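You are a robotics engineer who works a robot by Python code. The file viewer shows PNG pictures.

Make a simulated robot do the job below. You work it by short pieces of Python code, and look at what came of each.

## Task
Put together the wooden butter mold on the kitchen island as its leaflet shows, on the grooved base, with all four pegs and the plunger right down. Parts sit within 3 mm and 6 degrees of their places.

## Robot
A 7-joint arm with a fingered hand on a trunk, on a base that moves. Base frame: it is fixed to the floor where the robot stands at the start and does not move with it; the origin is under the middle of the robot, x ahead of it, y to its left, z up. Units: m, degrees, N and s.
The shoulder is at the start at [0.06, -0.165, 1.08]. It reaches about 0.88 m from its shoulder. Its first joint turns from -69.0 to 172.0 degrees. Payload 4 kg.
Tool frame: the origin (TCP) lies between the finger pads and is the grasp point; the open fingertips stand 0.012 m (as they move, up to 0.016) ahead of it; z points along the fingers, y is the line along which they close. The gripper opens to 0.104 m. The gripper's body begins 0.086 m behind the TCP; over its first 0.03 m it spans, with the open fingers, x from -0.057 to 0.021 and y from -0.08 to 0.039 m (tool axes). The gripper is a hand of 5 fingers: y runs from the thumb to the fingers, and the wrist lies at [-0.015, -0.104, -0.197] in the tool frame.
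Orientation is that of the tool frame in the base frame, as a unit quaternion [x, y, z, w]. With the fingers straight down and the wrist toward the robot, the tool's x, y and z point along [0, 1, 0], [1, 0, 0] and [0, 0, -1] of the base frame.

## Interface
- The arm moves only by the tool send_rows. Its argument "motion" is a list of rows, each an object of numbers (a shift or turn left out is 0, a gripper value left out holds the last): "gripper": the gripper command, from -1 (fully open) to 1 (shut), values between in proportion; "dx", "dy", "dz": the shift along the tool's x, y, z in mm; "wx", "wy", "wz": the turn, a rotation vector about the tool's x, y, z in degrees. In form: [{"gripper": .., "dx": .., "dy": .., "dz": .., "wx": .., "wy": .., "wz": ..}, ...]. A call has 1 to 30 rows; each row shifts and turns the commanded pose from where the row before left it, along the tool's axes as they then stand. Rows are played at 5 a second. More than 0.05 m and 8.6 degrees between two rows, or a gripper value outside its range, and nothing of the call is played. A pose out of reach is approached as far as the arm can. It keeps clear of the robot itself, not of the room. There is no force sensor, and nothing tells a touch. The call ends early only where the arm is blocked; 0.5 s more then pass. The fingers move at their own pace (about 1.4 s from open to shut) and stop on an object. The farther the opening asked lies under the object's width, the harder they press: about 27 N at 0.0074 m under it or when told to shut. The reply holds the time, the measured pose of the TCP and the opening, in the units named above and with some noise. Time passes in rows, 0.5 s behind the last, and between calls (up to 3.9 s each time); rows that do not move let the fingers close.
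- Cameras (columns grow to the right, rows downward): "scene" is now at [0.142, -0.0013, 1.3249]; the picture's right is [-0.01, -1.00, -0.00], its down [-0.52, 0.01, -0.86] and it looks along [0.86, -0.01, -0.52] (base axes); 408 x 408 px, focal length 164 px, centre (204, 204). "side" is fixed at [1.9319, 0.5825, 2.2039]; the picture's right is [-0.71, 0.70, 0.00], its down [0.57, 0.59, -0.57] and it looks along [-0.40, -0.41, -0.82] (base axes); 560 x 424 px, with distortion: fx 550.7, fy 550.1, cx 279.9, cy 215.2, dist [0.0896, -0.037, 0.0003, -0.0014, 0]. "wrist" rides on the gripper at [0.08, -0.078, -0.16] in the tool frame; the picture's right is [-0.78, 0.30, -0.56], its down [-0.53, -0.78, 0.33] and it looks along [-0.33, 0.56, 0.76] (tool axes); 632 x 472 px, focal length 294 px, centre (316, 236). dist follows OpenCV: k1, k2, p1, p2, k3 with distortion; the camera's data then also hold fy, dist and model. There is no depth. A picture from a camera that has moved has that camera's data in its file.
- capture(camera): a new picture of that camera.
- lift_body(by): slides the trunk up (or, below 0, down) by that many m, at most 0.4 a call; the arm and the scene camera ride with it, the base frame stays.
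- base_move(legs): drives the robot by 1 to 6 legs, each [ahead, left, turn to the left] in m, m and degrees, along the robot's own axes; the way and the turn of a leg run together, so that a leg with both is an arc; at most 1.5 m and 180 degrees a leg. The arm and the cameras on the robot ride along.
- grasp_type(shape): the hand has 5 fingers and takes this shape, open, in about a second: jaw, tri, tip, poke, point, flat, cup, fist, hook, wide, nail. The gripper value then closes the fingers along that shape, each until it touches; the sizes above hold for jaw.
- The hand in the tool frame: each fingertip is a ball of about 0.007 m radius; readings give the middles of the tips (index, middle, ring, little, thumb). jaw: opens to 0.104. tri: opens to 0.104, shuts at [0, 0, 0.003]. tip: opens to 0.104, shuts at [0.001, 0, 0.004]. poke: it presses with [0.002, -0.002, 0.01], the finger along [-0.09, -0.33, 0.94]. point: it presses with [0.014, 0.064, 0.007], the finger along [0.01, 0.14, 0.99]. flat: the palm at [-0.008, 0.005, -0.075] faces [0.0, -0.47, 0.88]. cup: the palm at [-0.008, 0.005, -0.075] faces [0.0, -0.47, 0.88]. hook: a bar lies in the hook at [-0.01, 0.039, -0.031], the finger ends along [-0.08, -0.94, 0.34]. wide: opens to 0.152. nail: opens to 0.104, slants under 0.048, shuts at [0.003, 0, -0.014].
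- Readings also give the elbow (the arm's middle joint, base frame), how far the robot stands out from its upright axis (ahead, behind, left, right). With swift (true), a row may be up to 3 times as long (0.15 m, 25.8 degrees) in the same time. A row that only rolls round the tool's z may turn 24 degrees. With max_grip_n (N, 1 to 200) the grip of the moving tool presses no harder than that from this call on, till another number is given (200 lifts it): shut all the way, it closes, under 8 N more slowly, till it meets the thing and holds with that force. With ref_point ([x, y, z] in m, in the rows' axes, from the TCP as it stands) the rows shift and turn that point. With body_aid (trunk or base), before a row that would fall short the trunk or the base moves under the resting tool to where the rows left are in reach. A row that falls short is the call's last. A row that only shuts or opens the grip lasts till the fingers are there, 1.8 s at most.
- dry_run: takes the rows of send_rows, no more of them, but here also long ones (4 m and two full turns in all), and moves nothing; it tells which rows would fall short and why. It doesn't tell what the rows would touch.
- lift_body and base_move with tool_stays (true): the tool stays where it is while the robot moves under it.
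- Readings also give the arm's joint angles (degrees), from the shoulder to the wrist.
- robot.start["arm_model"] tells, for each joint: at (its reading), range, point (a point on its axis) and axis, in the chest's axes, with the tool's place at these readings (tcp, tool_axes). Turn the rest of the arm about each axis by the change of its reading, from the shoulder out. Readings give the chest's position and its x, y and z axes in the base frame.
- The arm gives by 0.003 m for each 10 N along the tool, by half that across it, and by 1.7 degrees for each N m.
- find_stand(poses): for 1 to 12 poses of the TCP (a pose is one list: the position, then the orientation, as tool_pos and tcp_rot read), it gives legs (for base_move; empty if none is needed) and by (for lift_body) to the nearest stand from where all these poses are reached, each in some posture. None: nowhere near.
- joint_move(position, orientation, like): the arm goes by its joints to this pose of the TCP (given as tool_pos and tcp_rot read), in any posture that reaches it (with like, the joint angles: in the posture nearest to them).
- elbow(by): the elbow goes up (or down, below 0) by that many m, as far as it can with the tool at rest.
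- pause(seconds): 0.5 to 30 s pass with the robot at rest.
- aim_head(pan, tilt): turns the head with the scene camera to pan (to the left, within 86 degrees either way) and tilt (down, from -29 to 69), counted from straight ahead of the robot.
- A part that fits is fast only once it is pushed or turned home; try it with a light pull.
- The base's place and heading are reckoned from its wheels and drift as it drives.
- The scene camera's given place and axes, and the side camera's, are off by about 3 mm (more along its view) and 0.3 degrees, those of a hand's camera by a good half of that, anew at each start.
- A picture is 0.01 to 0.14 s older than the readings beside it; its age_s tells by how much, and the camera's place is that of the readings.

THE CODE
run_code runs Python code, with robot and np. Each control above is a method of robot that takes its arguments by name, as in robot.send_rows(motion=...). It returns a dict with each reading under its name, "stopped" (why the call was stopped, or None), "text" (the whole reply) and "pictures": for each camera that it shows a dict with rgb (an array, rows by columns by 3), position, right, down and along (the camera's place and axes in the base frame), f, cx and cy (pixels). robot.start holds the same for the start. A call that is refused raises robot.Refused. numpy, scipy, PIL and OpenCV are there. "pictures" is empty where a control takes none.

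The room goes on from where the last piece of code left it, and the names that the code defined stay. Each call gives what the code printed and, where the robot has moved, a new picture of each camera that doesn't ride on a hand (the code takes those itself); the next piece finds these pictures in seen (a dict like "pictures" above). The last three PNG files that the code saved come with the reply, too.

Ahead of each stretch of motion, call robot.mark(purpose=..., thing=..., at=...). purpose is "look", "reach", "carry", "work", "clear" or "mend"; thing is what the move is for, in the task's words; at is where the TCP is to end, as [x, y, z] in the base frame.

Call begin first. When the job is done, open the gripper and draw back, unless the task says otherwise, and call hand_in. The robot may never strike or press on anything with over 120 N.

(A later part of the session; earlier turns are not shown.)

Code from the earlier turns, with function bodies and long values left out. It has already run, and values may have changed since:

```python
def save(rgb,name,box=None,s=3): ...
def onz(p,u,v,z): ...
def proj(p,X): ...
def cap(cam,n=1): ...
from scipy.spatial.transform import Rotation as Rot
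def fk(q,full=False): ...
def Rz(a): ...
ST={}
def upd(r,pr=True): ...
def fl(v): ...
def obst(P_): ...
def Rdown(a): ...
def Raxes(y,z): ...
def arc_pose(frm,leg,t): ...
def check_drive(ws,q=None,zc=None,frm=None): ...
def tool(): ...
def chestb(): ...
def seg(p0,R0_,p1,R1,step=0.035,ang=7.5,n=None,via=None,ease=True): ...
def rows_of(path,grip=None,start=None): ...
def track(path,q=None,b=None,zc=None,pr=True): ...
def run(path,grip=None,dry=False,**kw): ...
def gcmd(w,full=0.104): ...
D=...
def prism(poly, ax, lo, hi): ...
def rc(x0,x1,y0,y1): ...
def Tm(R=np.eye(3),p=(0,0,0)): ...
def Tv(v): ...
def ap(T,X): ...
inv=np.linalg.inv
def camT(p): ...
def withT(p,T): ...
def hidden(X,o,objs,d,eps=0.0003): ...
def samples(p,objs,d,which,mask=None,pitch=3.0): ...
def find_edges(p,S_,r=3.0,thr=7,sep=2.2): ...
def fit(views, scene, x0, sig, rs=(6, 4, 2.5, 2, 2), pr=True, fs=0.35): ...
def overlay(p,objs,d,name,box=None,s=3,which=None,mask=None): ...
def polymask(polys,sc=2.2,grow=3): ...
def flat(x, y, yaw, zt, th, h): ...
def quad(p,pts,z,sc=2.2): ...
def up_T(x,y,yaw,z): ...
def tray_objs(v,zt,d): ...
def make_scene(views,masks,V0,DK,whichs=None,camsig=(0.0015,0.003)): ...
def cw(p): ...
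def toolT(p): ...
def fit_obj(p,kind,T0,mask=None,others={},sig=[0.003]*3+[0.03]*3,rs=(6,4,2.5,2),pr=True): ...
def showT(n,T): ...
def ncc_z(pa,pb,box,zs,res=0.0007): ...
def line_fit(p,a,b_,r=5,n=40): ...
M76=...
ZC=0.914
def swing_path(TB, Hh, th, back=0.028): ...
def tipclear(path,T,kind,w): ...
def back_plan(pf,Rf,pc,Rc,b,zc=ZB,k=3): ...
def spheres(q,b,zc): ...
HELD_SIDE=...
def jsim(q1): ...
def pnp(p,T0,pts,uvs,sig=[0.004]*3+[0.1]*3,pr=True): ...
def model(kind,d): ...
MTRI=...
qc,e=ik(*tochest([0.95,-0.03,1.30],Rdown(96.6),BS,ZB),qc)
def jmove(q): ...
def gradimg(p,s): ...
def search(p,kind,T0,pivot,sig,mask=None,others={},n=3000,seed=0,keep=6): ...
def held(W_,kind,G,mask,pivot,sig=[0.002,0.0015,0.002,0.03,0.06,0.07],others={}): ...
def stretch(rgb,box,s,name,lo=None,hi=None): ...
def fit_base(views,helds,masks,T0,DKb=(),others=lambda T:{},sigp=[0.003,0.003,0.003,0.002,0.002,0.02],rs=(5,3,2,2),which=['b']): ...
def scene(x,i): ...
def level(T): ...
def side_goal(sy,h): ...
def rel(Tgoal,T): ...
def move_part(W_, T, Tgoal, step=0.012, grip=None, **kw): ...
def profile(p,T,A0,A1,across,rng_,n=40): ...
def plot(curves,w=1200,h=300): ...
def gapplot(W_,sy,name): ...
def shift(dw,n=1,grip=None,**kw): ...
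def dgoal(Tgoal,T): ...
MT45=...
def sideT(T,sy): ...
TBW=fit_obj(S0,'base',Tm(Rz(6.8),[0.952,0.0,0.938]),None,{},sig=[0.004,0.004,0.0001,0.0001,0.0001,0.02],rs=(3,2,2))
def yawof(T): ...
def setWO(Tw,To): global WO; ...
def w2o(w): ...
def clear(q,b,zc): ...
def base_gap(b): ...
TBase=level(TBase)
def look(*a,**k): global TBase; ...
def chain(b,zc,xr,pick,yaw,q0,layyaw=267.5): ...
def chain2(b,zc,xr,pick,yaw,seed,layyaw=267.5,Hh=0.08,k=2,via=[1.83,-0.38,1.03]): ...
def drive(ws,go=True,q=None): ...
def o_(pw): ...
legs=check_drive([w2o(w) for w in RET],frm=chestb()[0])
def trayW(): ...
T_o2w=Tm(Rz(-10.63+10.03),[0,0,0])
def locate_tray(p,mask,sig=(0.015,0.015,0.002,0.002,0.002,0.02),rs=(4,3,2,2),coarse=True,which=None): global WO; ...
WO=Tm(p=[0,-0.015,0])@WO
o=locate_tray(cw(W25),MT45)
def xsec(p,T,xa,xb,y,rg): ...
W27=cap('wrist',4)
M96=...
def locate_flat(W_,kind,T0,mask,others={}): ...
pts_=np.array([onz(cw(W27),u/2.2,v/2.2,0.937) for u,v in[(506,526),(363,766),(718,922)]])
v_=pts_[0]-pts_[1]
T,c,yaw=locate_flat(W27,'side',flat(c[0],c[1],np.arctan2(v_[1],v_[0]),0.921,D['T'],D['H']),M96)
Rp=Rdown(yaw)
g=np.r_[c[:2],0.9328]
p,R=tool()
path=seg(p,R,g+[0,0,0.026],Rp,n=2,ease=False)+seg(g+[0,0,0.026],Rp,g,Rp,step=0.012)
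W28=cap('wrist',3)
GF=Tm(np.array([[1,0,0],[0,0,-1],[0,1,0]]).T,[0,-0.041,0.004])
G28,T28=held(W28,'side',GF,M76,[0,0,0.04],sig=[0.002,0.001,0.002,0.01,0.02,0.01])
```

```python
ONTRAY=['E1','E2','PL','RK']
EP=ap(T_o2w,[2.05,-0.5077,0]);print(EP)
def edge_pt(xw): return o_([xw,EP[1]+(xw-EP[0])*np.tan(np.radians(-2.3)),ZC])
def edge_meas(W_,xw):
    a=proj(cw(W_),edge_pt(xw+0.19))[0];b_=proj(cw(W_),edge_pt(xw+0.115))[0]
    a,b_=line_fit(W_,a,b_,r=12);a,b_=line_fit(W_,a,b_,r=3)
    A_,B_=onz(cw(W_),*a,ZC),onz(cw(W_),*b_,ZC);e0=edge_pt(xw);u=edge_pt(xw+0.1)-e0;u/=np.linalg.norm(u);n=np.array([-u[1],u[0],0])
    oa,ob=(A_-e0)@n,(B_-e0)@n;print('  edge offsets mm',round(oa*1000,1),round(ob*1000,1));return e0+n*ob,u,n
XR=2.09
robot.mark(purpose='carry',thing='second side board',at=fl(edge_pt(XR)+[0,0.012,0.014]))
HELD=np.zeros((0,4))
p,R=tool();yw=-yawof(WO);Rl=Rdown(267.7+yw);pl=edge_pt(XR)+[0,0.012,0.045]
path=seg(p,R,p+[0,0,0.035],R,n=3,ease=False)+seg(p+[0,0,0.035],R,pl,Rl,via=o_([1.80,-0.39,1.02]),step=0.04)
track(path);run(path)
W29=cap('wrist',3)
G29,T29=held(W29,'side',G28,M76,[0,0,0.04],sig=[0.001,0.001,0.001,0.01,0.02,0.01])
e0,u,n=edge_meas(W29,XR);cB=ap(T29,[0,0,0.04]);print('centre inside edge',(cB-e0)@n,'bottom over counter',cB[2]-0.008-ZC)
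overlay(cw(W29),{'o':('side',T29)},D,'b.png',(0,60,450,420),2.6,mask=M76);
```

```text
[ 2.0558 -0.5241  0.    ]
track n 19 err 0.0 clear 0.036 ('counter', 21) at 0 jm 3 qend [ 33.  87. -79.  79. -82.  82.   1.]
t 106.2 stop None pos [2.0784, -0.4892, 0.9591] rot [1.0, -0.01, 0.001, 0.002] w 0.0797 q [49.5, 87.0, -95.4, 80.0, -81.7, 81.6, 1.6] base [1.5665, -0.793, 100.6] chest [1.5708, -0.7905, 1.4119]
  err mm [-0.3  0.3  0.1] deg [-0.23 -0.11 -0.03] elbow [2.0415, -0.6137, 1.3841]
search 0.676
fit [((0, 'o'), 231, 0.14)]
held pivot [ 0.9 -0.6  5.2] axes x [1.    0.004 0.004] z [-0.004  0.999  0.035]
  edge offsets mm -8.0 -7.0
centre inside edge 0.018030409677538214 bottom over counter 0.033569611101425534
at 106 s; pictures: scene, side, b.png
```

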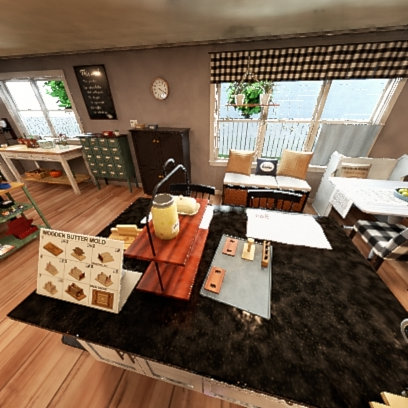

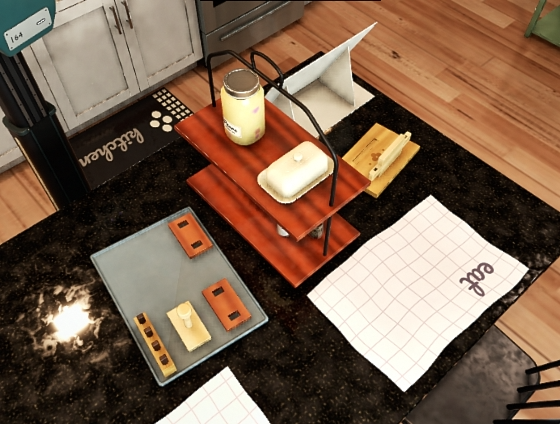

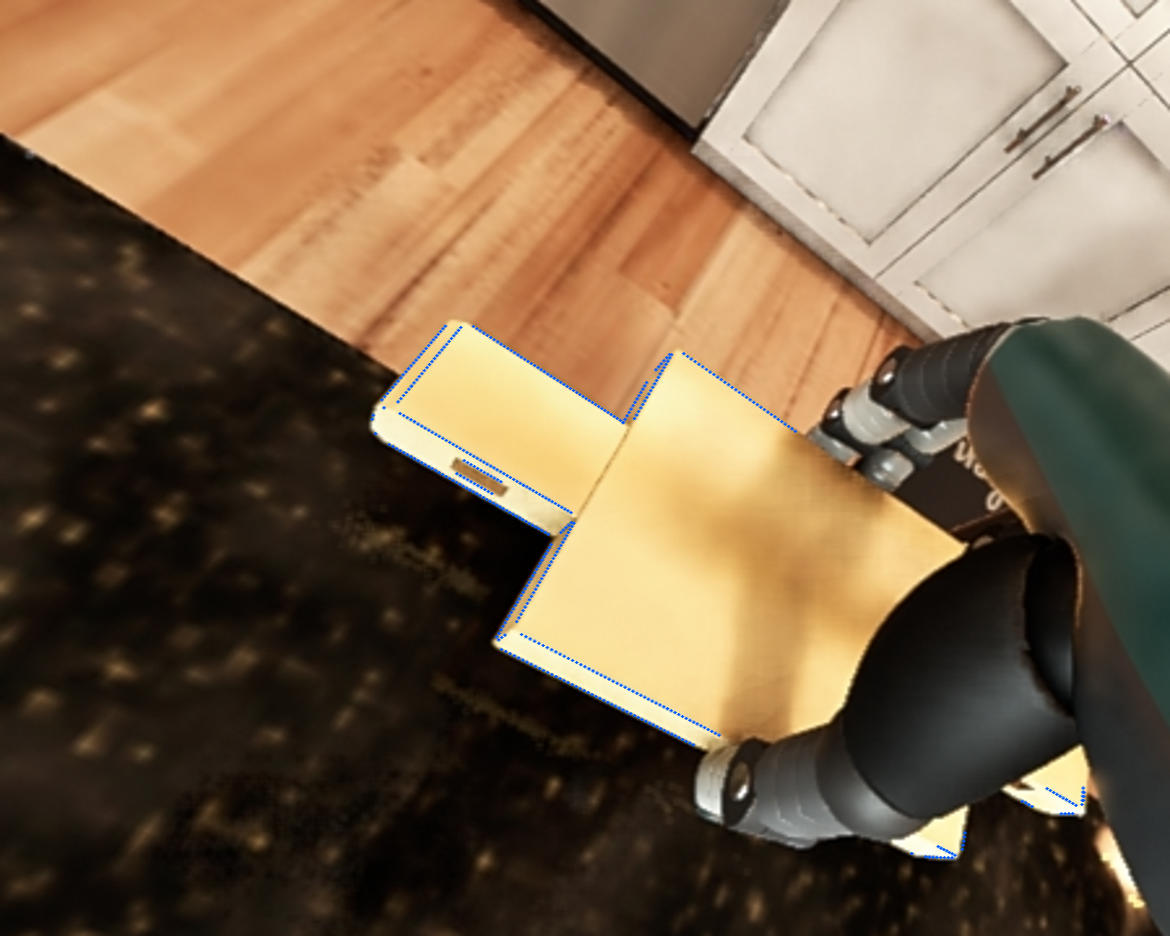

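```python
p,R=tool()
run(seg(p,R,p-n*0.005+[0,0,-0.0333],Rz(-0.5)@R,step=0.012))
W30=cap('wrist',3)
T30=fit_obj(cw(W30),'side',toolT(W30)@G28,M76,sig=[0.001]*3+[0.005]*3,rs=(2,1.5))
e0,u,n=edge_meas(W30,XR);cB=ap(T30,[0,0,0.04]);ins=(cB-e0)@n;print('centre inside edge',ins,'bottom over counter',cB[2]-0.008-ZC)
if 0.010<ins<0.016:
    path,top,Rg=swing_path(T30,D['H'],D['T']);qs=track(path);print(np.round(qs[::3]))
    robot.mark(purpose='reach',thing='second side board, regrip at its top edge',at=fl(top))
    p,R=tool()
    run([(p,R)]+path,grip=[gcmd(0.096)]*9+[gcmd(0.05)]*(len(path)-8))
    W31=cap('wrist',4)
    up=T30[:3,2].copy();up[2]=0;up/=np.linalg.norm(up)
    TF=flat(cB[0],cB[1],np.arctan2(up[1],up[0]),ZC,D['T'],D['H'])
    overlay(cw(W31),{'o':('side',TF)},D,'a.png',(100,170,420,420),4,mask=MT45)
```

```text
t 107.4 stop None pos [2.0778, -0.4944, 0.9268] rot [1.0, -0.016, 0.003, 0.003] w 0.0797 q [46.3, 83.2, -96.8, 75.7, -80.1, 77.3, 0.9] base [1.5665, -0.793, 100.6] chest [1.5702, -0.7907, 1.4118]
  err mm [-0.5 -0.2  1. ] deg [-0.12 -0.23 -0.19] elbow [2.0383, -0.597, 1.3688]
fit [((0, 'o'), 228, 0.13)]
  edge offsets mm -5.9 -5.3
centre inside edge 0.012639252840154987 bottom over counter 0.00018631565182469778
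track n 15 err 0.097 clear 0.037 ('counter', 21) at 0 jm 3 qend [  89.  139. -144.  105. -161.   -8.   44.]
[[  47.   85.  -96.   77.  -80.   79.    1.]
 [  46.   95.  -97.   91.  -83.   65.    4.]
 [  43.  106. -107.  104.  -91.   30.    9.]
 [  73.  117. -141.  105. -133.    6.   34.]
 [  82.  130. -144.  105. -161.   -5.   51.]]
t 113.8 stop None pos [2.0775, -0.5621, 0.9209] rot [-0.705, 0.015, -0.012, 0.709] w 0.0491 q [-13.8, 79.8, -94.1, 85.4, -76.6, -72.1, -1.6] base [1.5665, -0.793, 100.6] chest [1.5704, -0.7933, 1.4074]
  err mm [ 0.4  0.1 -1.1] deg [ 0.33  0.24 -0.21] elbow [2.0425, -0.6616, 1.3321]
at 114 s; pictures: scene, side, a.png
```

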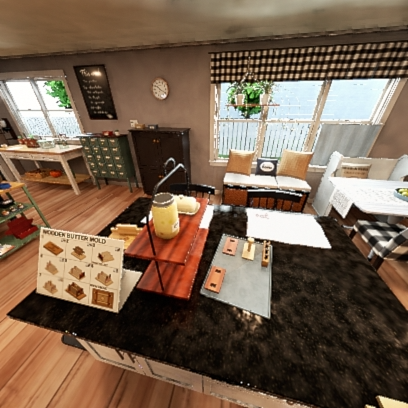

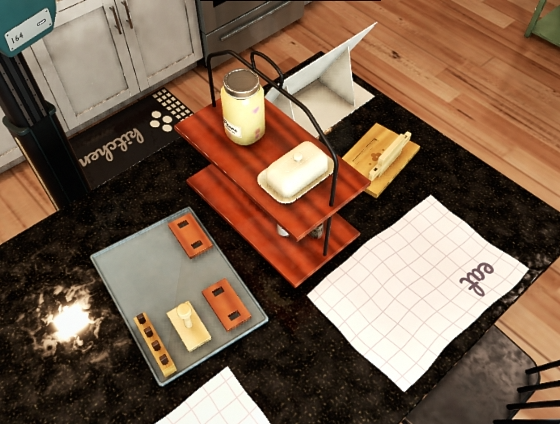

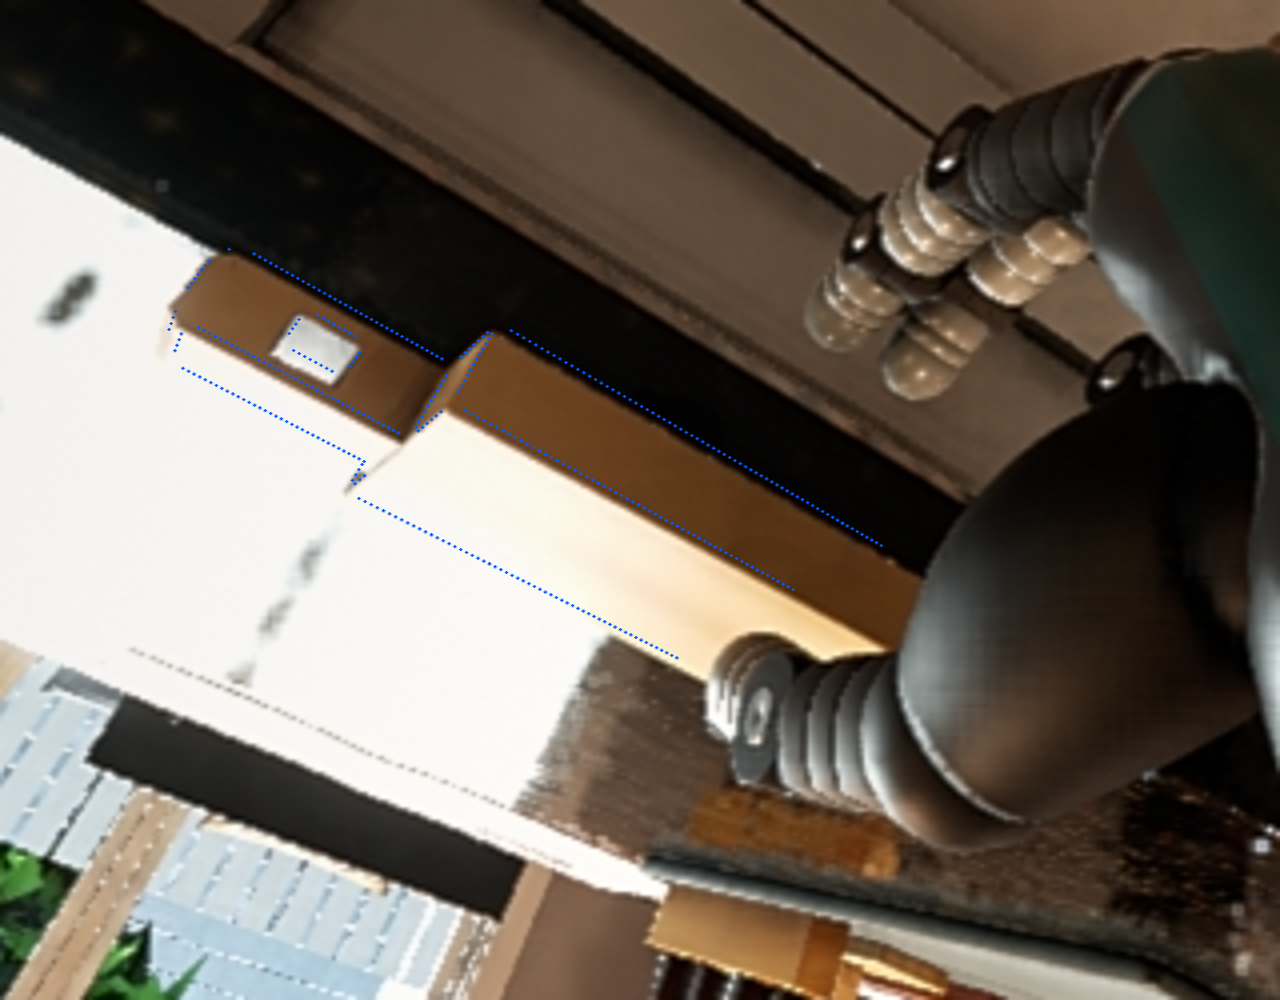

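```python
p,R=tool()
g=top+Rg[:,2]*0.0125+[0,0,0.0008]
run(seg(p,R,g,Rg,n=3),grip=gcmd(0.032))
r=upd(robot.send_rows(motion=[{'gripper':1}],max_grip_n=14));print(ST['fingertips'])
robot.mark(purpose='carry',thing='second side board',at=[0.926,-0.04,1.0])
p,R=tool()
run(seg(p,R,p+[0,-0.015,0.045],R,n=3,via=p+[0,0,0.025]));print(ST['fingertips'])
W32=cap('wrist',3)
GN2=Tm(np.diag([1,-1,-1.]),[0.001,-0.001,0.07])
G32,T32=held(W32,'side',GN2,MTRI,[0,0,0.066])
overlay(cw(W32),{'o':('side',T32)},D,'a.png',(120,190,430,390),4,mask=MTRI)
HELD=HELD_SIDE;jsim(qc)
```

```text
t 115.1 stop None pos [2.0765, -0.5201, 0.9233] rot [0.707, -0.008, 0.012, -0.707] w 0.0301 q [-10.2, 82.1, -91.5, 87.0, -76.4, -65.6, -3.0] base [1.5665, -0.793, 100.6] chest [1.5705, -0.793, 1.4074]
  err mm [0.  1.6 0.5] deg [-0.01 -0.32  0.36] elbow [2.0423, -0.6534, 1.3432]
t 116.6 stop None pos [2.0766, -0.5203, 0.9232] rot [0.708, -0.008, 0.011, -0.707] w 0.0103 q [-10.3, 82.1, -91.5, 87.0, -76.4, -65.6, -3.0] base [1.5665, -0.793, 100.6] chest [1.5706, -0.793, 1.4074]
[[0.009, 0.0116, 0.0053], [-0.0084, 0.0124, 0.0035], [-0.0241, -0.0065, -0.059], [-0.0357, -0.0086, -0.0671], [0.0001, -0.0145, 0.0028]]
t 117.9 stop None pos [2.0759, -0.5356, 0.9681] rot [0.708, -0.008, 0.011, -0.706] w 0.0102 q [-12.6, 89.0, -92.9, 95.4, -76.7, -69.4, -3.7] base [1.5665, -0.793, 100.6] chest [1.5707, -0.793, 1.4074]
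  err mm [-0.7 -0.3 -0.1] deg [-0.08  0.   -0.  ] elbow [2.0518, -0.6452, 1.3831]
[[0.0092, 0.0116, 0.0051], [-0.0084, 0.0124, 0.0035], [-0.0261, -0.0042, -0.0652], [-0.0369, -0.005, -0.0709], [0.0001, -0.0145, 0.0028]]
search 0.635
fit [((0, 'o'), 176, 0.16)]
held pivot [ 1.4 -2.6  0.5] axes x [ 1.    -0.02   0.004] z [ 0.004 -0.007 -1.   ]
[ 2.078 -0.537  0.969] 0.038 ('counter', 25)
[ 2.086 -0.484  0.983] 0.004 ('counter', 21)
[ 2.095 -0.44   1.005] 0.014 ('counter', 21)
[ 2.108 -0.407  1.035] 0.037 ('counter', 25)
[ 2.123 -0.386  1.073] 0.063 ('counter', 25)
[ 2.142 -0.379  1.119] 0.106 ('counter', 25)
[ 2.163 -0.386  1.172] 0.16 ('counter', 22)
[ 2.183 -0.408  1.232] 0.225 ('counter', 22)
[ 2.199 -0.445  1.297] 0.302 ('counter', 22)
at 118 s; pictures: scene, side, a.png
```

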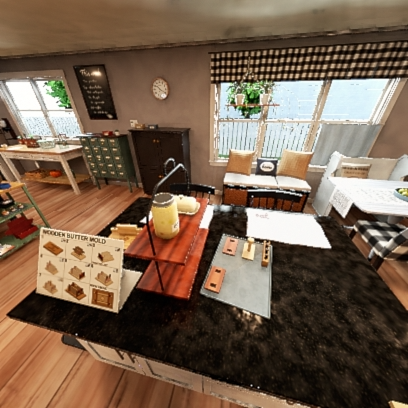

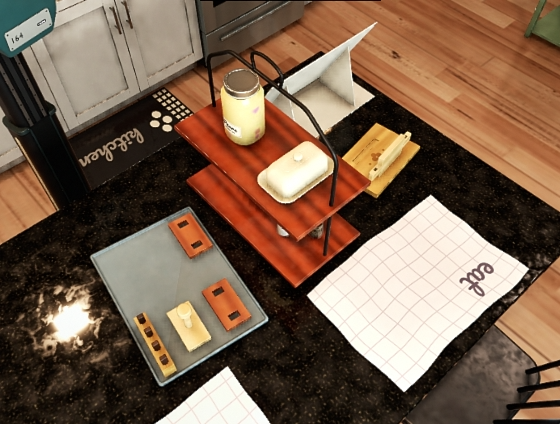

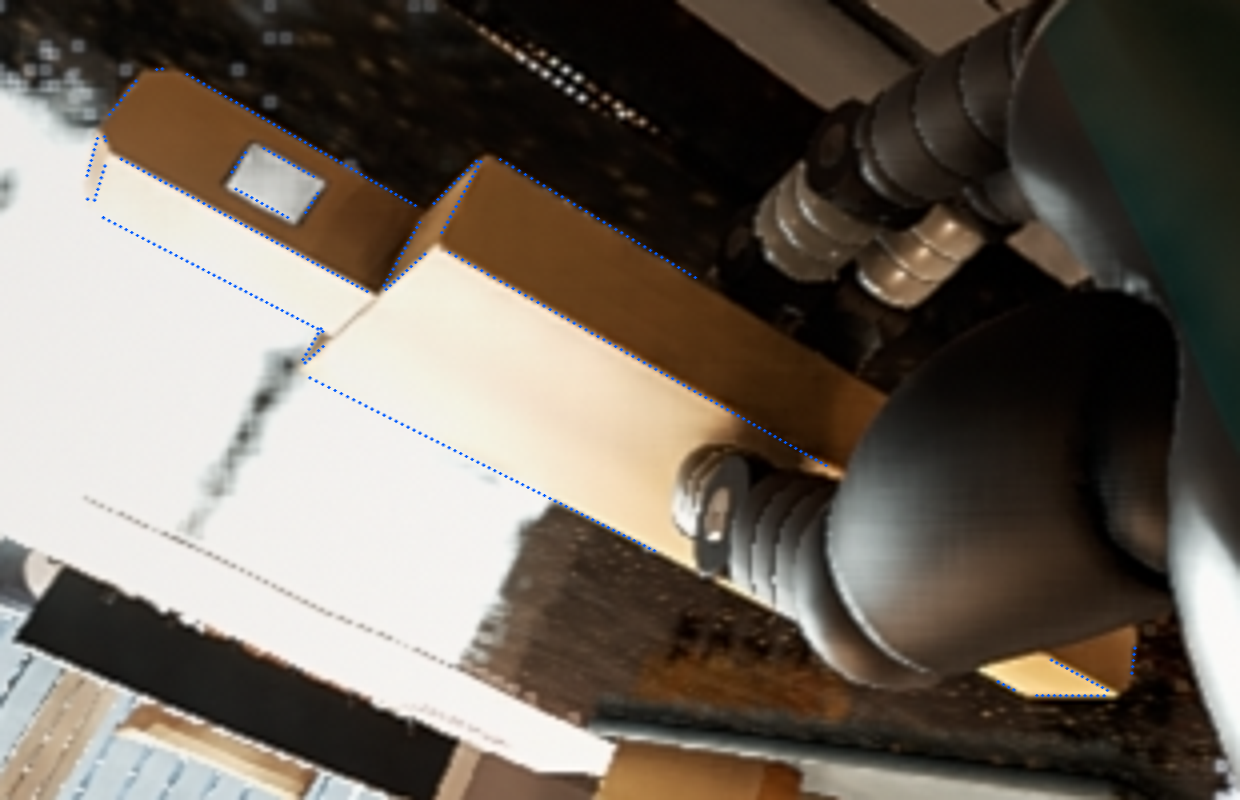

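```python
shift([0,-0.015,0.06],2)
jmove(qc)
GO=[(1.38,-1.18,133),(1.13,-1.16,171),(1.155,-0.725,177)]
legs=check_drive([w2o(w) for w in GO],frm=chestb()[0])
upd(robot.base_move(legs=legs));print(ST['fingertips'])
W33=cap('wrist',4)
G33,T33=held(W33,'side',G32,MTRI,[0,0,0.066])
def locate_base(W_,mask,parts,hd={},which=['b'],rng_=0.04):
    global TBase
    T0=inv(WO)@TBW;T0[2,3]=0.9338;p=cw(W_);o={'b':('base',T0)};o.update(parts(T0));o.update(hd)
    S_=samples(p,o,D,which,mask,pitch=3);X=ap(inv(T0),np.array([s[3] for s in S_]));TG=np.array([s[5] for s in S_]);h,w=p['rgb'].shape[:2];gx,gy=gradimg(p,1.8);bst=[]
    for a in (-2,-1,0,1,2):
        for dx in np.arange(-rng_,rng_,0.002):
            for dy in np.arange(-rng_,rng_,0.002):
                T=T0@Tm(Rz(a),[dx,dy,0]);u=proj(p,ap(T,X));cc=np.clip(u[:,0].astype(int),0,w-1);rr=np.clip(u[:,1].astype(int),0,h-1)
                v=np.linalg.norm(-gx[rr,cc]*TG[:,1:]+gy[rr,cc]*TG[:,:1],axis=1);bst.append(((v/(v+30)).mean(),a,dx,dy))
    s,a,dx,dy=max(bst);print('  coarse',round(s,2),a,round(dx,3),round(dy,3))
    T,_=fit_base([W_],[hd],[mask],T0@Tm(Rz(a),[dx,dy,0]),others=parts,which=which,sigp=[0.003,0.003,0.001,0.001,0.001,0.02],rs=(3,2,2));TBase=level(T);showT('  base',T);setWO(TBW,TBase)
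    o={'b':('base',T)};o.update(parts(T));o.update(hd);return o
P1=lambda T:{'s1':('side',sideT(T,1))}
o=locate_base(W33,MTRI,P1,{'o':('side',T33)})
overlay(cw(W33),o,D,'a.png',(50,180,420,420),3.5,mask=MTRI);
```

```text
t 118.8 stop None pos [2.0785, -0.5521, 1.0289] rot [0.708, -0.009, 0.01, -0.706] w 0.0102 q [-15.5, 97.9, -95.4, 104.7, -78.3, -74.7, -2.7] base [1.5665, -0.793, 100.6] chest [1.5703, -0.793, 1.4073]
  err mm [ 2.6 -1.5  0.8] deg [ 0.    0.16 -0.  ] elbow [2.0472, -0.6334, 1.4335]
Traceback (most recent call last):
  File "code72", line 3, in <module>
    jmove(qc)
    ~~~~~^^^^
  File "code40", line 6, in jmove
    return upd(robot.joint_move(position=fl(Rc@p+ST['chest position']),orientation=quat(Rc@R),like=fl(q)))
               ~~~~~~~~~~~~~~~~^^^^^^^^^^^^^^^^^^^^^^^^^^^^^^^^^^^^^^^^^^^^^^^^^^^^^^^^^^^^^^^^^^^^^^^^^^
Refused: it found no way there; nothing moved
at 119 s; pictures: scene, side
```

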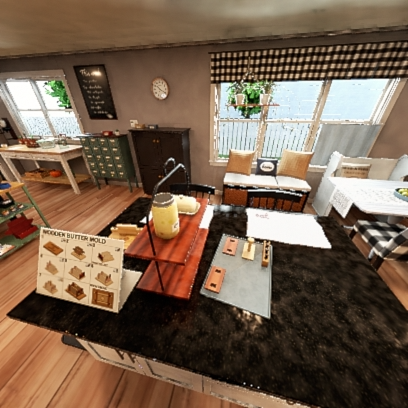

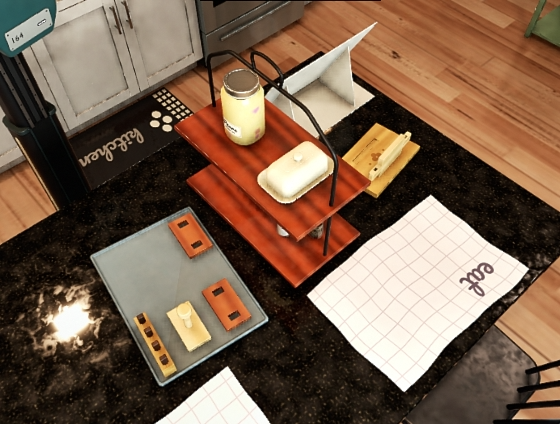

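```python
def jpath(q1,q0=None,ang=7.5,step=0.04,lift=0.0):
    q0=np.array(ST['joint angles']) if q0 is None else q0
    Rc=Rot.from_matrix(np.array(ST['chest axes']).T).as_matrix();c=np.array(ST['chest position'])
    ts=np.linspace(0,1,201);F=[fk(q0+(q1-q0)*t) for t in ts];p0,R0_=tool()
    dp=p0-(Rc@F[0][0]+c);dR=Rot.from_matrix((Rc@F[0][1]).T@R0_).as_rotvec()
    Ps=[(Rc@p+c+dp*(1-t)+[0,0,lift*np.sin(np.pi*t)],Rc@R@Rot.from_rotvec(dR*(1-t)).as_matrix()) for (p,R),t in zip(F,ts)]
    cost=np.r_[0,np.cumsum([max(np.linalg.norm(b[0]-a[0])/step,np.degrees(np.linalg.norm(Rot.from_matrix(a[1].T@b[1]).as_rotvec()))/ang) for a,b in zip(Ps,Ps[1:])])]
    n=int(np.ceil(cost[-1]))+1;w=np.ones(n);w[0]=w[-1]=0.5;return [Ps[min(200,np.searchsorted(cost,cost[-1]*s-1e-9))] for s in np.cumsum(w)/w.sum()]
path=jpath(qc);qs=track(path);print(np.round(qs[::2]));print(np.round([p for p,R in path[::3]],3));run(path,dry=True);
```

```text
track n 20 err 0.0505 clear 0.047 ('counter', 21) at 3 jm 3 qend [ -12.  144.  -73.   94. -161.  -14.  -13.]
[[ -15.   99.  -94.  104.  -79.  -71.   -6.]
 [ -13.  103.  -89.  104.  -79.  -60.  -15.]
 [ -12.  107.  -84.  104.  -80.  -50.  -26.]
 [ -12.  111.  -78.  104.  -80.  -40.  -36.]
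 [ -13.  116.  -73.  103.  -79.  -32.  -45.]
 [ -16.  122.  -69.  103.  -80.  -25.  -53.]
 [ -18.  129.  -67.  103.  -82.  -20.  -57.]
 [ -21.  137.  -66.  103.  -90.  -16.  -56.]
 [ -18.  144.  -68.  102. -118.  -10.  -38.]
 [ -11.  144.  -72.   97. -161.  -11.  -11.]]
[[ 2.079 -0.539  1.028]
 [ 2.082 -0.483  1.034]
 [ 2.091 -0.437  1.052]
 [ 2.108 -0.406  1.083]
 [ 2.133 -0.391  1.129]
 [ 2.164 -0.399  1.192]
 [ 2.195 -0.436  1.279]]
every row is in reach
fingertips at the last pose, as now bent (base frame): [[2.204, -0.434, 1.289], [2.211, -0.451, 1.29], [2.201, -0.471, 1.36], [2.204, -0.483, 1.365], [2.183, -0.451, 1.291]]
at 119 s; pictures: scene, side
```

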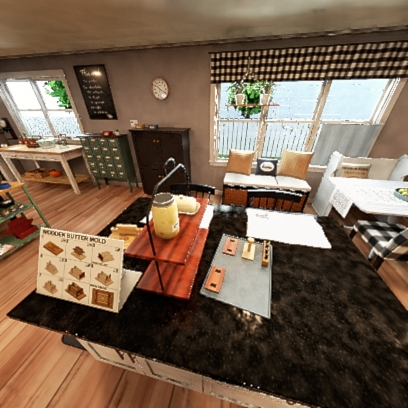

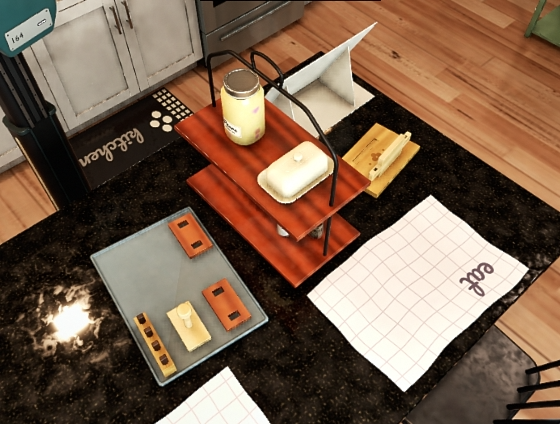

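```python
run(path);print(ST['fingertips'])
GO=[(1.38,-1.18,133),(1.13,-1.16,171),(1.155,-0.725,177)]
legs=check_drive([w2o(w) for w in GO],frm=chestb()[0])
b=list(w2o(GO[-1]));q=np.array(ST['joint angles']);p,R=fk(q);p=Rz(b[2])@p+[b[0],b[1],1.41];R=Rz(b[2])@R
track(seg(p,R,o_([0.957,-0.039,0.998]),Rdown(96.8-yawof(WO))),q,b,1.41);
```

```text
t 124.2 stop None pos [2.1979, -0.4462, 1.2951] rot [0.58, 0.815, -0.001, -0.002] w 0.0106 q [19.0, 141.2, -63.0, 102.8, -84.2, 36.4, -107.4] base [1.5665, -0.793, 100.6] chest [1.5723, -0.7922, 1.4096]
  err mm [-0.6 -0.8  0.7] deg [ 0.08  0.02 -0.25] elbow [1.9541, -0.7322, 1.6546]
[[0.0092, 0.011, 0.0041], [-0.0084, 0.0124, 0.0035], [-0.0261, -0.0042, -0.0652], [-0.0369, -0.005, -0.0709], [0.0001, -0.0145, 0.0028]]
leg [-0.252  0.348 33.411] min clear 0.271 ('up', 26) at 20 base gap 0.066 ymin -1.171
leg [ 0.234  0.102 38.   ] min clear 0.064 ('arch', 21) at 13 base gap 0.392 ymin -1.171
leg [ 0.021 -0.435  6.   ] min clear 0.038 ('leaf', 23) at 11 base gap 0.038 ymin -1.156
track n 10 err 0.0 clear 0.003 ('counter', 22) at 9 jm 7 qend [  17.  103.  -77.   93. -143.   33.  -55.]
at 124 s; pictures: scene, side
```

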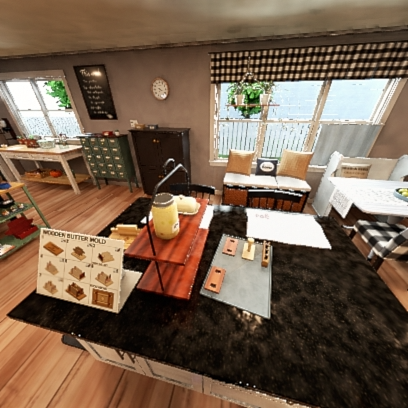

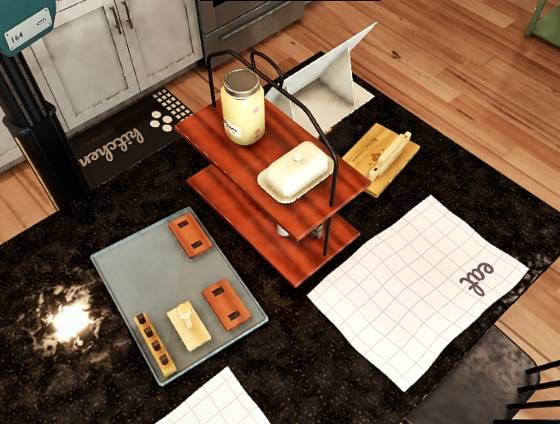

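```python
upd(robot.base_move(legs=legs));print(ST['fingertips'])
W33=cap('wrist',4)
G33,T33=held(W33,'side',G32,MTRI,[0,0,0.066])
def locate_base(W_,mask,parts,hd={},which=['b'],rng_=0.04):
    global TBase
    T0=inv(WO)@TBW;T0[2,3]=0.9338;p=cw(W_);o={'b':('base',T0)};o.update(parts(T0));o.update(hd)
    S_=samples(p,o,D,which,mask,pitch=3);X=ap(inv(T0),np.array([s[3] for s in S_]));TG=np.array([s[5] for s in S_]);h,w=p['rgb'].shape[:2];gx,gy=gradimg(p,1.8);bst=[]
    for a in (-2,-1,0,1,2):
        for dx in np.arange(-rng_,rng_,0.002):
            for dy in np.arange(-rng_,rng_,0.002):
                T=T0@Tm(Rz(a),[dx,dy,0]);u=proj(p,ap(T,X));cc=np.clip(u[:,0].astype(int),0,w-1);rr=np.clip(u[:,1].astype(int),0,h-1)
                v=np.linalg.norm(-gx[rr,cc]*TG[:,1:]+gy[rr,cc]*TG[:,:1],axis=1);bst.append(((v/(v+30)).mean(),a,dx,dy))
    s,a,dx,dy=max(bst);print('  coarse',round(s,2),a,round(dx,3),round(dy,3))
    T,_=fit_base([W_],[hd],[mask],T0@Tm(Rz(a),[dx,dy,0]),others=parts,which=which,sigp=[0.003,0.003,0.001,0.001,0.001,0.02],rs=(3,2,2));TBase=level(T);showT('  base',T);setWO(TBW,TBase)
    o={'b':('base',T)};o.update(parts(T));o.update(hd);return o
P1=lambda T:{'s1':('side',sideT(T,1))}
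o=locate_base(W33,MTRI,P1,{'o':('side',T33)})
overlay(cw(W33),o,D,'a.png',(50,180,420,420),3.5,mask=MTRI);
```

```text
t 132.5 stop None pos [0.9463, -0.0265, 1.2946] rot [-0.055, 0.998, -0.003, -0.002] w 0.0106 q [20.2, 140.8, -62.8, 102.8, -84.5, 37.4, -108.1] base [1.1395, -0.7227, 177.5] chest [1.1403, -0.7159, 1.4096]
[[0.0092, 0.011, 0.0041], [-0.0084, 0.0124, 0.0035], [-0.0261, -0.0042, -0.0652], [-0.0369, -0.005, -0.0709], [0.0001, -0.0145, 0.0028]]
search 0.729
fit [((0, 'o'), 209, 0.17)]
held pivot [ 1.2 -2.6  0.1] axes x [ 1.    -0.011 -0.012] z [-0.012  0.    -1.   ]
  coarse 0.76 0 -0.01 0.01
fit [((0, 'b'), 107, 0.07)]
  base p [919.    9.7 934.6] axes x [ 0.991  0.132 -0.   ] y [-0.132  0.991  0.   ] z [ 0. -0.  1.]
  robot in world [ 1.163 -0.727] 176.7
at 133 s; pictures: scene, side, a.png
```

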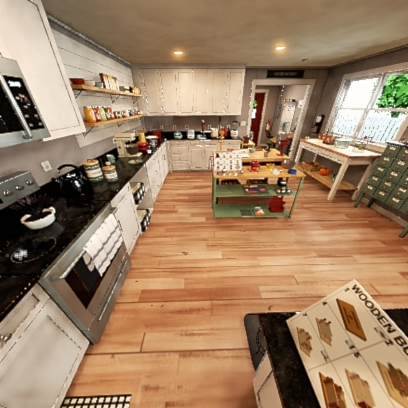

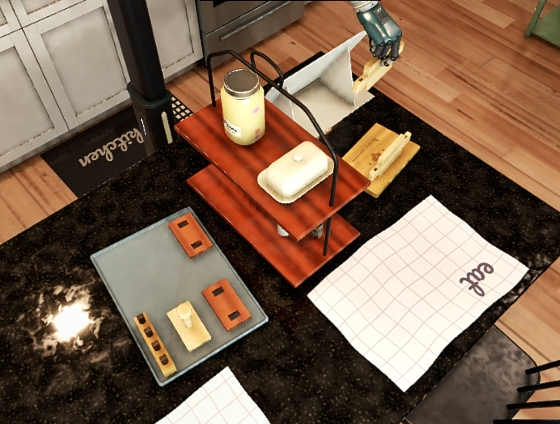

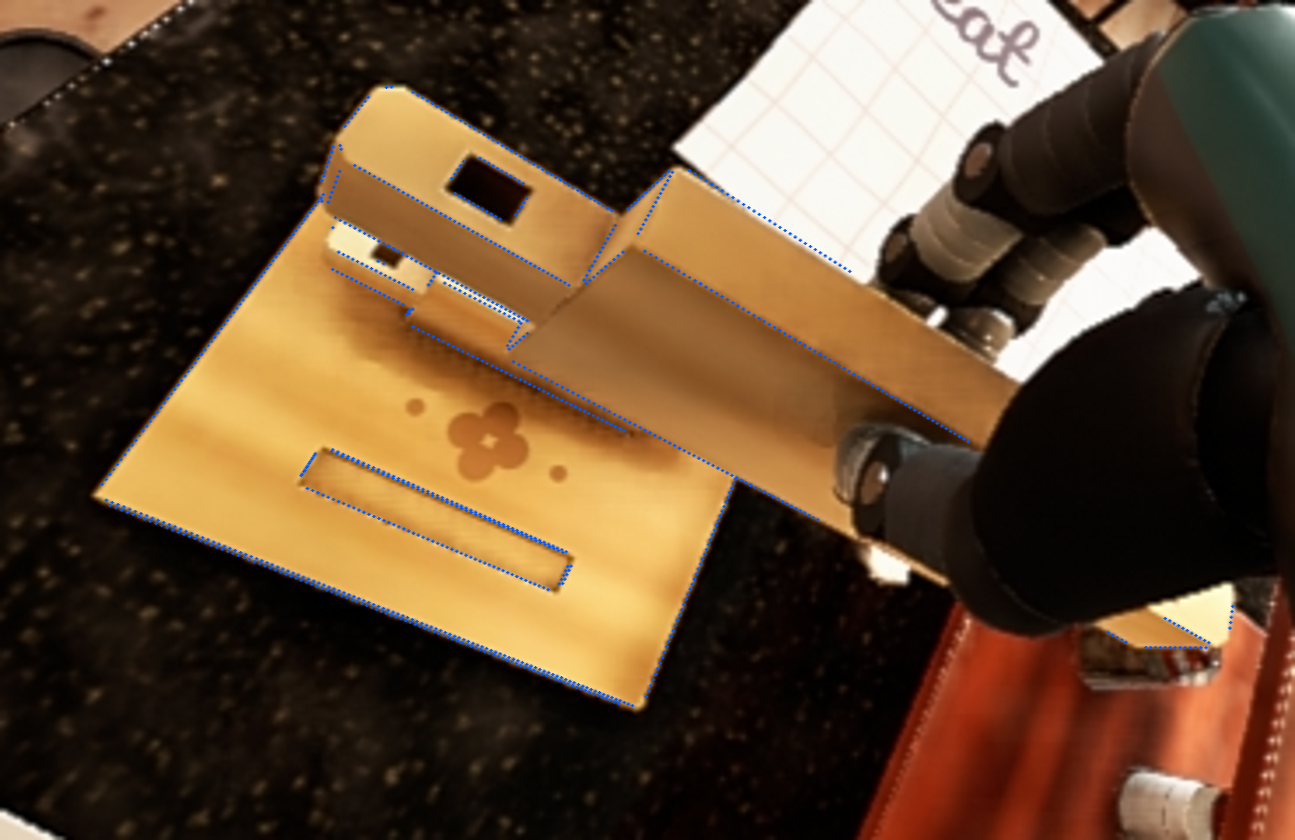

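```python
def part_to(Tgoal,G): return Tgoal@inv(G)
def goto_tool(W_,T1,step=0.04,via=None,ang=7.5):
    dT=inv(toolT(W_))@T1;p,R=tool();Tn=Tm(R,p)@dT
    return seg(p,R,Tn[:3,3],Tn[:3,:3],step=step,via=via,ang=ang)
HELD=np.zeros((0,4))
T1=part_to(side_goal(-1,0.006),G33)
pa=goto_tool(W33,Tm(p=[0,0,0.03])@T1,step=0.045);path=pa+seg(*pa[-1],pa[-1][0]-[0,0,0.03],pa[-1][1],step=0.015)[1:]
qs=track(path);print(min(obst(ap(WO,spheres(q,*chestb())[:,:3]))['leaf'][5:16].min() for q in qs))
run(path)
W34,T34,G34=look('side',G33,MTRI,parts=P1)
E=rel(side_goal(-1,0.0),T34)
o={'o':('side',T34),'b':('base',TBase)};o.update(P1(TBase))
overlay(cw(W34),o,D,'a.png',(60,120,440,460),3.2,mask=MTRI);
```

```text
track n 10 err 0.0001 clear 0.039 ('leaf', 15) at 9 jm 8 qend [  13.  103.  -72.   92. -139.   35.  -59.]
0.08947020073777422
t 135.5 stop None pos [0.9244, -0.027, 1.0054] rot [-0.061, 0.998, 0.0, 0.005] w 0.0106 q [15.0, 103.8, -73.8, 93.1, -140.0, 34.9, -58.3] base [1.1396, -0.7226, 177.5] chest [1.1382, -0.7135, 1.4093]
  err mm [-1.2  1.5 -0.8] deg [-0.06  0.   -0.08] elbow [1.1094, -0.2175, 1.472]
fit [((0, 'o'), 204, 0.18)]
  G [ 1.8 -2.5 65.8] [ 1.    -0.014 -0.015] [-0.016 -0.002 -1.   ]
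fit [((0, 'b'), 325, 0.07)]
  base [918.7   9.6 933.1] [0.35 0.   7.5 ]
  part vs goal mm [-0.32 -1.65  7.26] deg [ 0.17 -0.28  0.09]
at 136 s; pictures: scene, side, a.png
```

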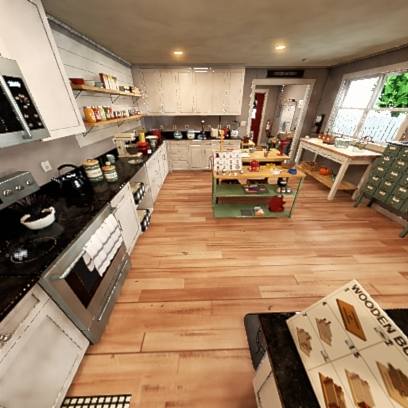

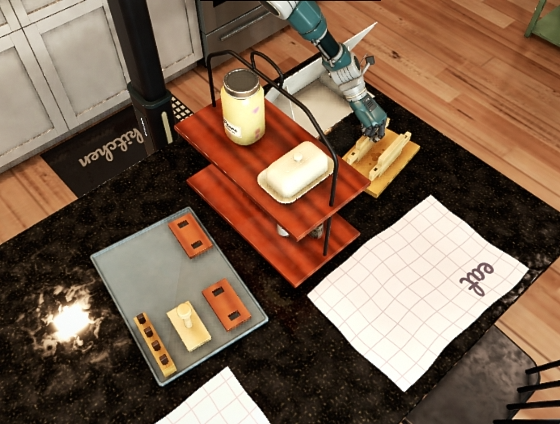

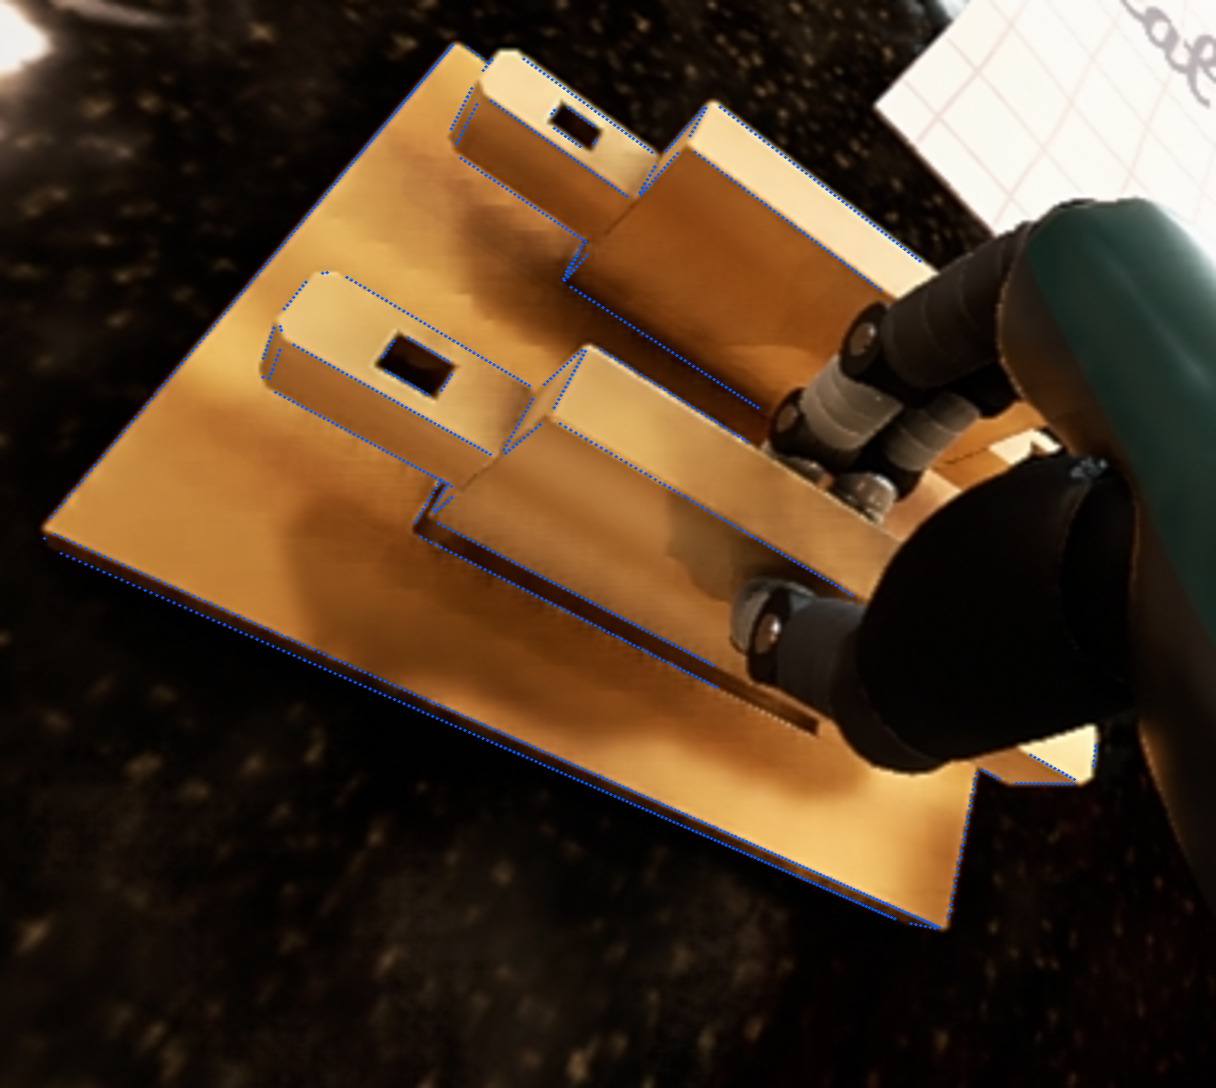

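```python
T,G=T34,G34
for it in range(3):
    shift(dgoal(side_goal(-1,0.0008),T),2 if it==0 else 1)
    W_,T,G=look('side',G,MTRI,parts=P1);E=rel(side_goal(-1,0.0),T)
    if np.abs(E[:2,3]).max()<0.00045: break
if np.abs(E[:2,3]).max()<0.00045:
    shift(dgoal(side_goal(-1,-0.0025),T),2)
    W_,T,G=look('side',G,MTRI,parts=P1);E=rel(side_goal(-1,0.0),T)
stretch(W_['rgb'],(160,250,330,365),7,'b.png')
```

```text
t 136.2 stop None pos [0.9257, -0.0281, 0.9991] rot [-0.059, 0.998, 0.0, 0.004] w 0.0106 q [15.0, 103.0, -74.0, 92.7, -140.9, 35.0, -57.4] base [1.1396, -0.7226, 177.5] chest [1.1382, -0.7134, 1.4093]
  err mm [1.4 0.5 0.2] deg [-0.01  0.11 -0.23] elbow [1.1092, -0.2201, 1.4658]
fit [((0, 'o'), 206, 0.21)]
  G [ 1.9 -2.5 65.9] [ 1.    -0.014 -0.016] [-0.016 -0.001 -1.   ]
fit [((0, 'b'), 339, 0.12)]
  base [919.8   9.8 934.7] [0.28 0.42 7.56]
  part vs goal mm [ 0.23 -0.24  0.07] deg [0.22 0.1  0.  ]
t 136.8 stop None pos [0.9256, -0.0281, 0.9975] rot [-0.06, 0.998, 0.001, 0.005] w 0.0106 q [15.0, 102.7, -74.2, 92.6, -141.3, 35.1, -57.0] base [1.1396, -0.7226, 177.5] chest [1.1382, -0.7135, 1.4093]
  err mm [-0.3  0.2  1. ] deg [ 0.12 -0.11  0.11] elbow [1.1085, -0.2177, 1.4653]
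fit [((0, 'o'), 174, 0.23)]
  G [ 1.9 -2.5 65.9] [ 1.    -0.014 -0.017] [-0.017 -0.002 -1.   ]
fit [((0, 'b'), 332, 0.09)]
  base [919.2   9.2 933.4] [0.38 0.01 7.49]
  part vs goal mm [-0.26  0.74 -1.17] deg [ 0.25 -0.41  0.06]
at 137 s; pictures: scene, side, b.png
```

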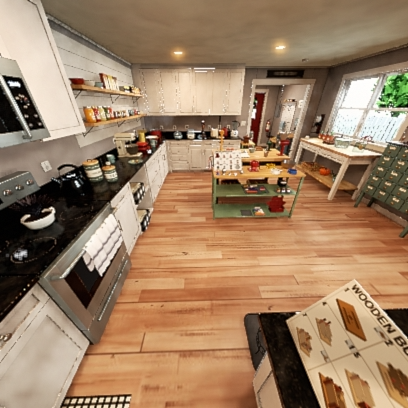

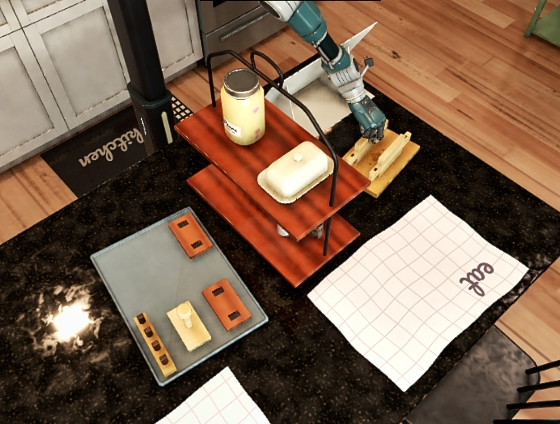

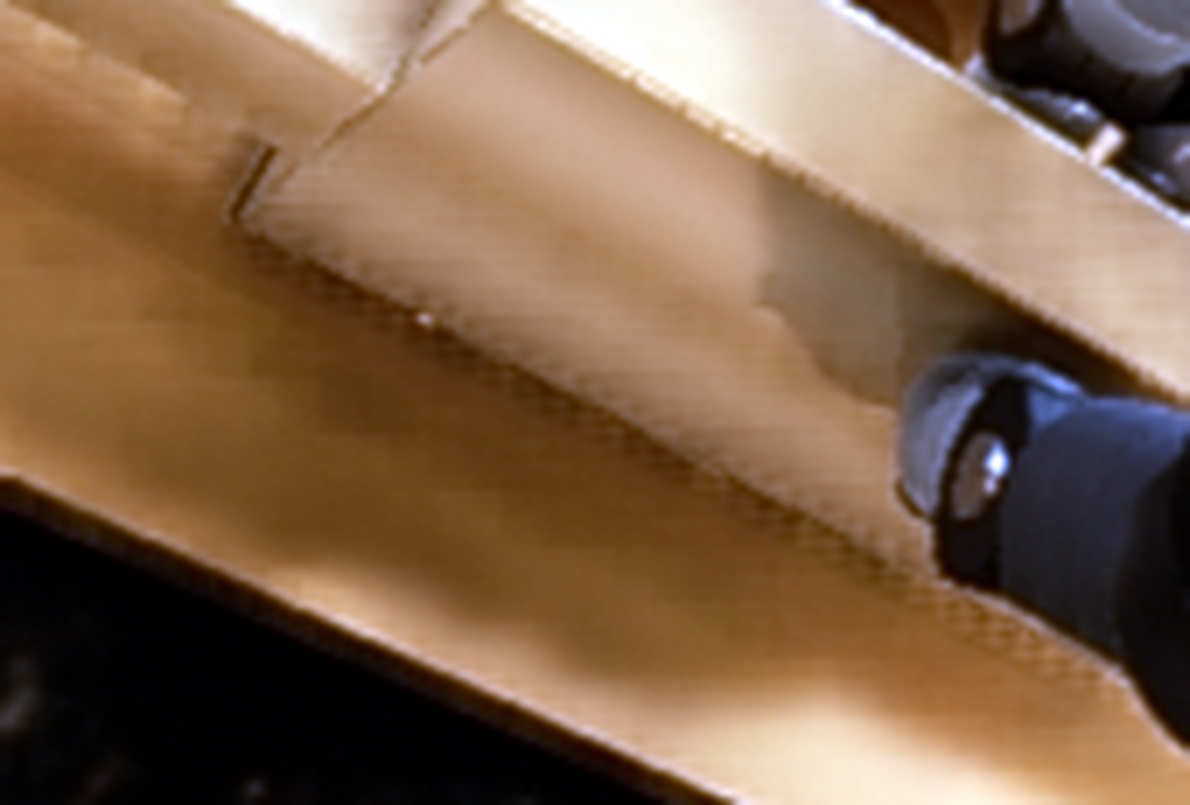

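```python
robot.mark(purpose='work',thing='second side board, press into its groove',at=[0.925,-0.028,0.993])
p,R=tool();d1=dgoal(side_goal(-1,-0.0015),T)
run([(p+d1,R),(p+d1+[0,0,-0.002],R),(p+d1+[0,0,-0.0045],R),(p+d1+[0,0,-0.007],R)])
W35,T35,G35=look('side',G,MTRI,parts=P1);E=rel(side_goal(-1,0.0),T35)
o={'o':('side',T35),'b':('base',TBase)};o.update(P1(TBase))
overlay(cw(W35),o,D,'a.png',(60,120,440,460),3.2,mask=MTRI);
```

```text
t 138.0 stop None pos [0.9257, -0.0274, 0.9942] rot [-0.06, 0.998, 0.002, 0.004] w 0.0106 q [14.9, 101.7, -74.2, 91.4, -141.6, 34.8, -56.9] base [1.1396, -0.7226, 177.5] chest [1.1406, -0.7148, 1.4094]
  err mm [ 0.5 -0.   4. ] deg [0.11 0.12 0.  ] elbow [1.1088, -0.2185, 1.46]
fit [((0, 'o'), 173, 0.2)]
  G [ 1.7 -2.8 65.3] [ 1.    -0.014 -0.013] [-0.013  0.001 -1.   ]
fit [((0, 'b'), 335, 0.08)]
  base [919.1   8.5 932.7] [0.28 0.01 7.52]
  part vs goal mm [-0.12 -0.49 -4.97] deg [ 0.19 -0.16  0.08]
at 138 s; pictures: scene, side, a.png
```

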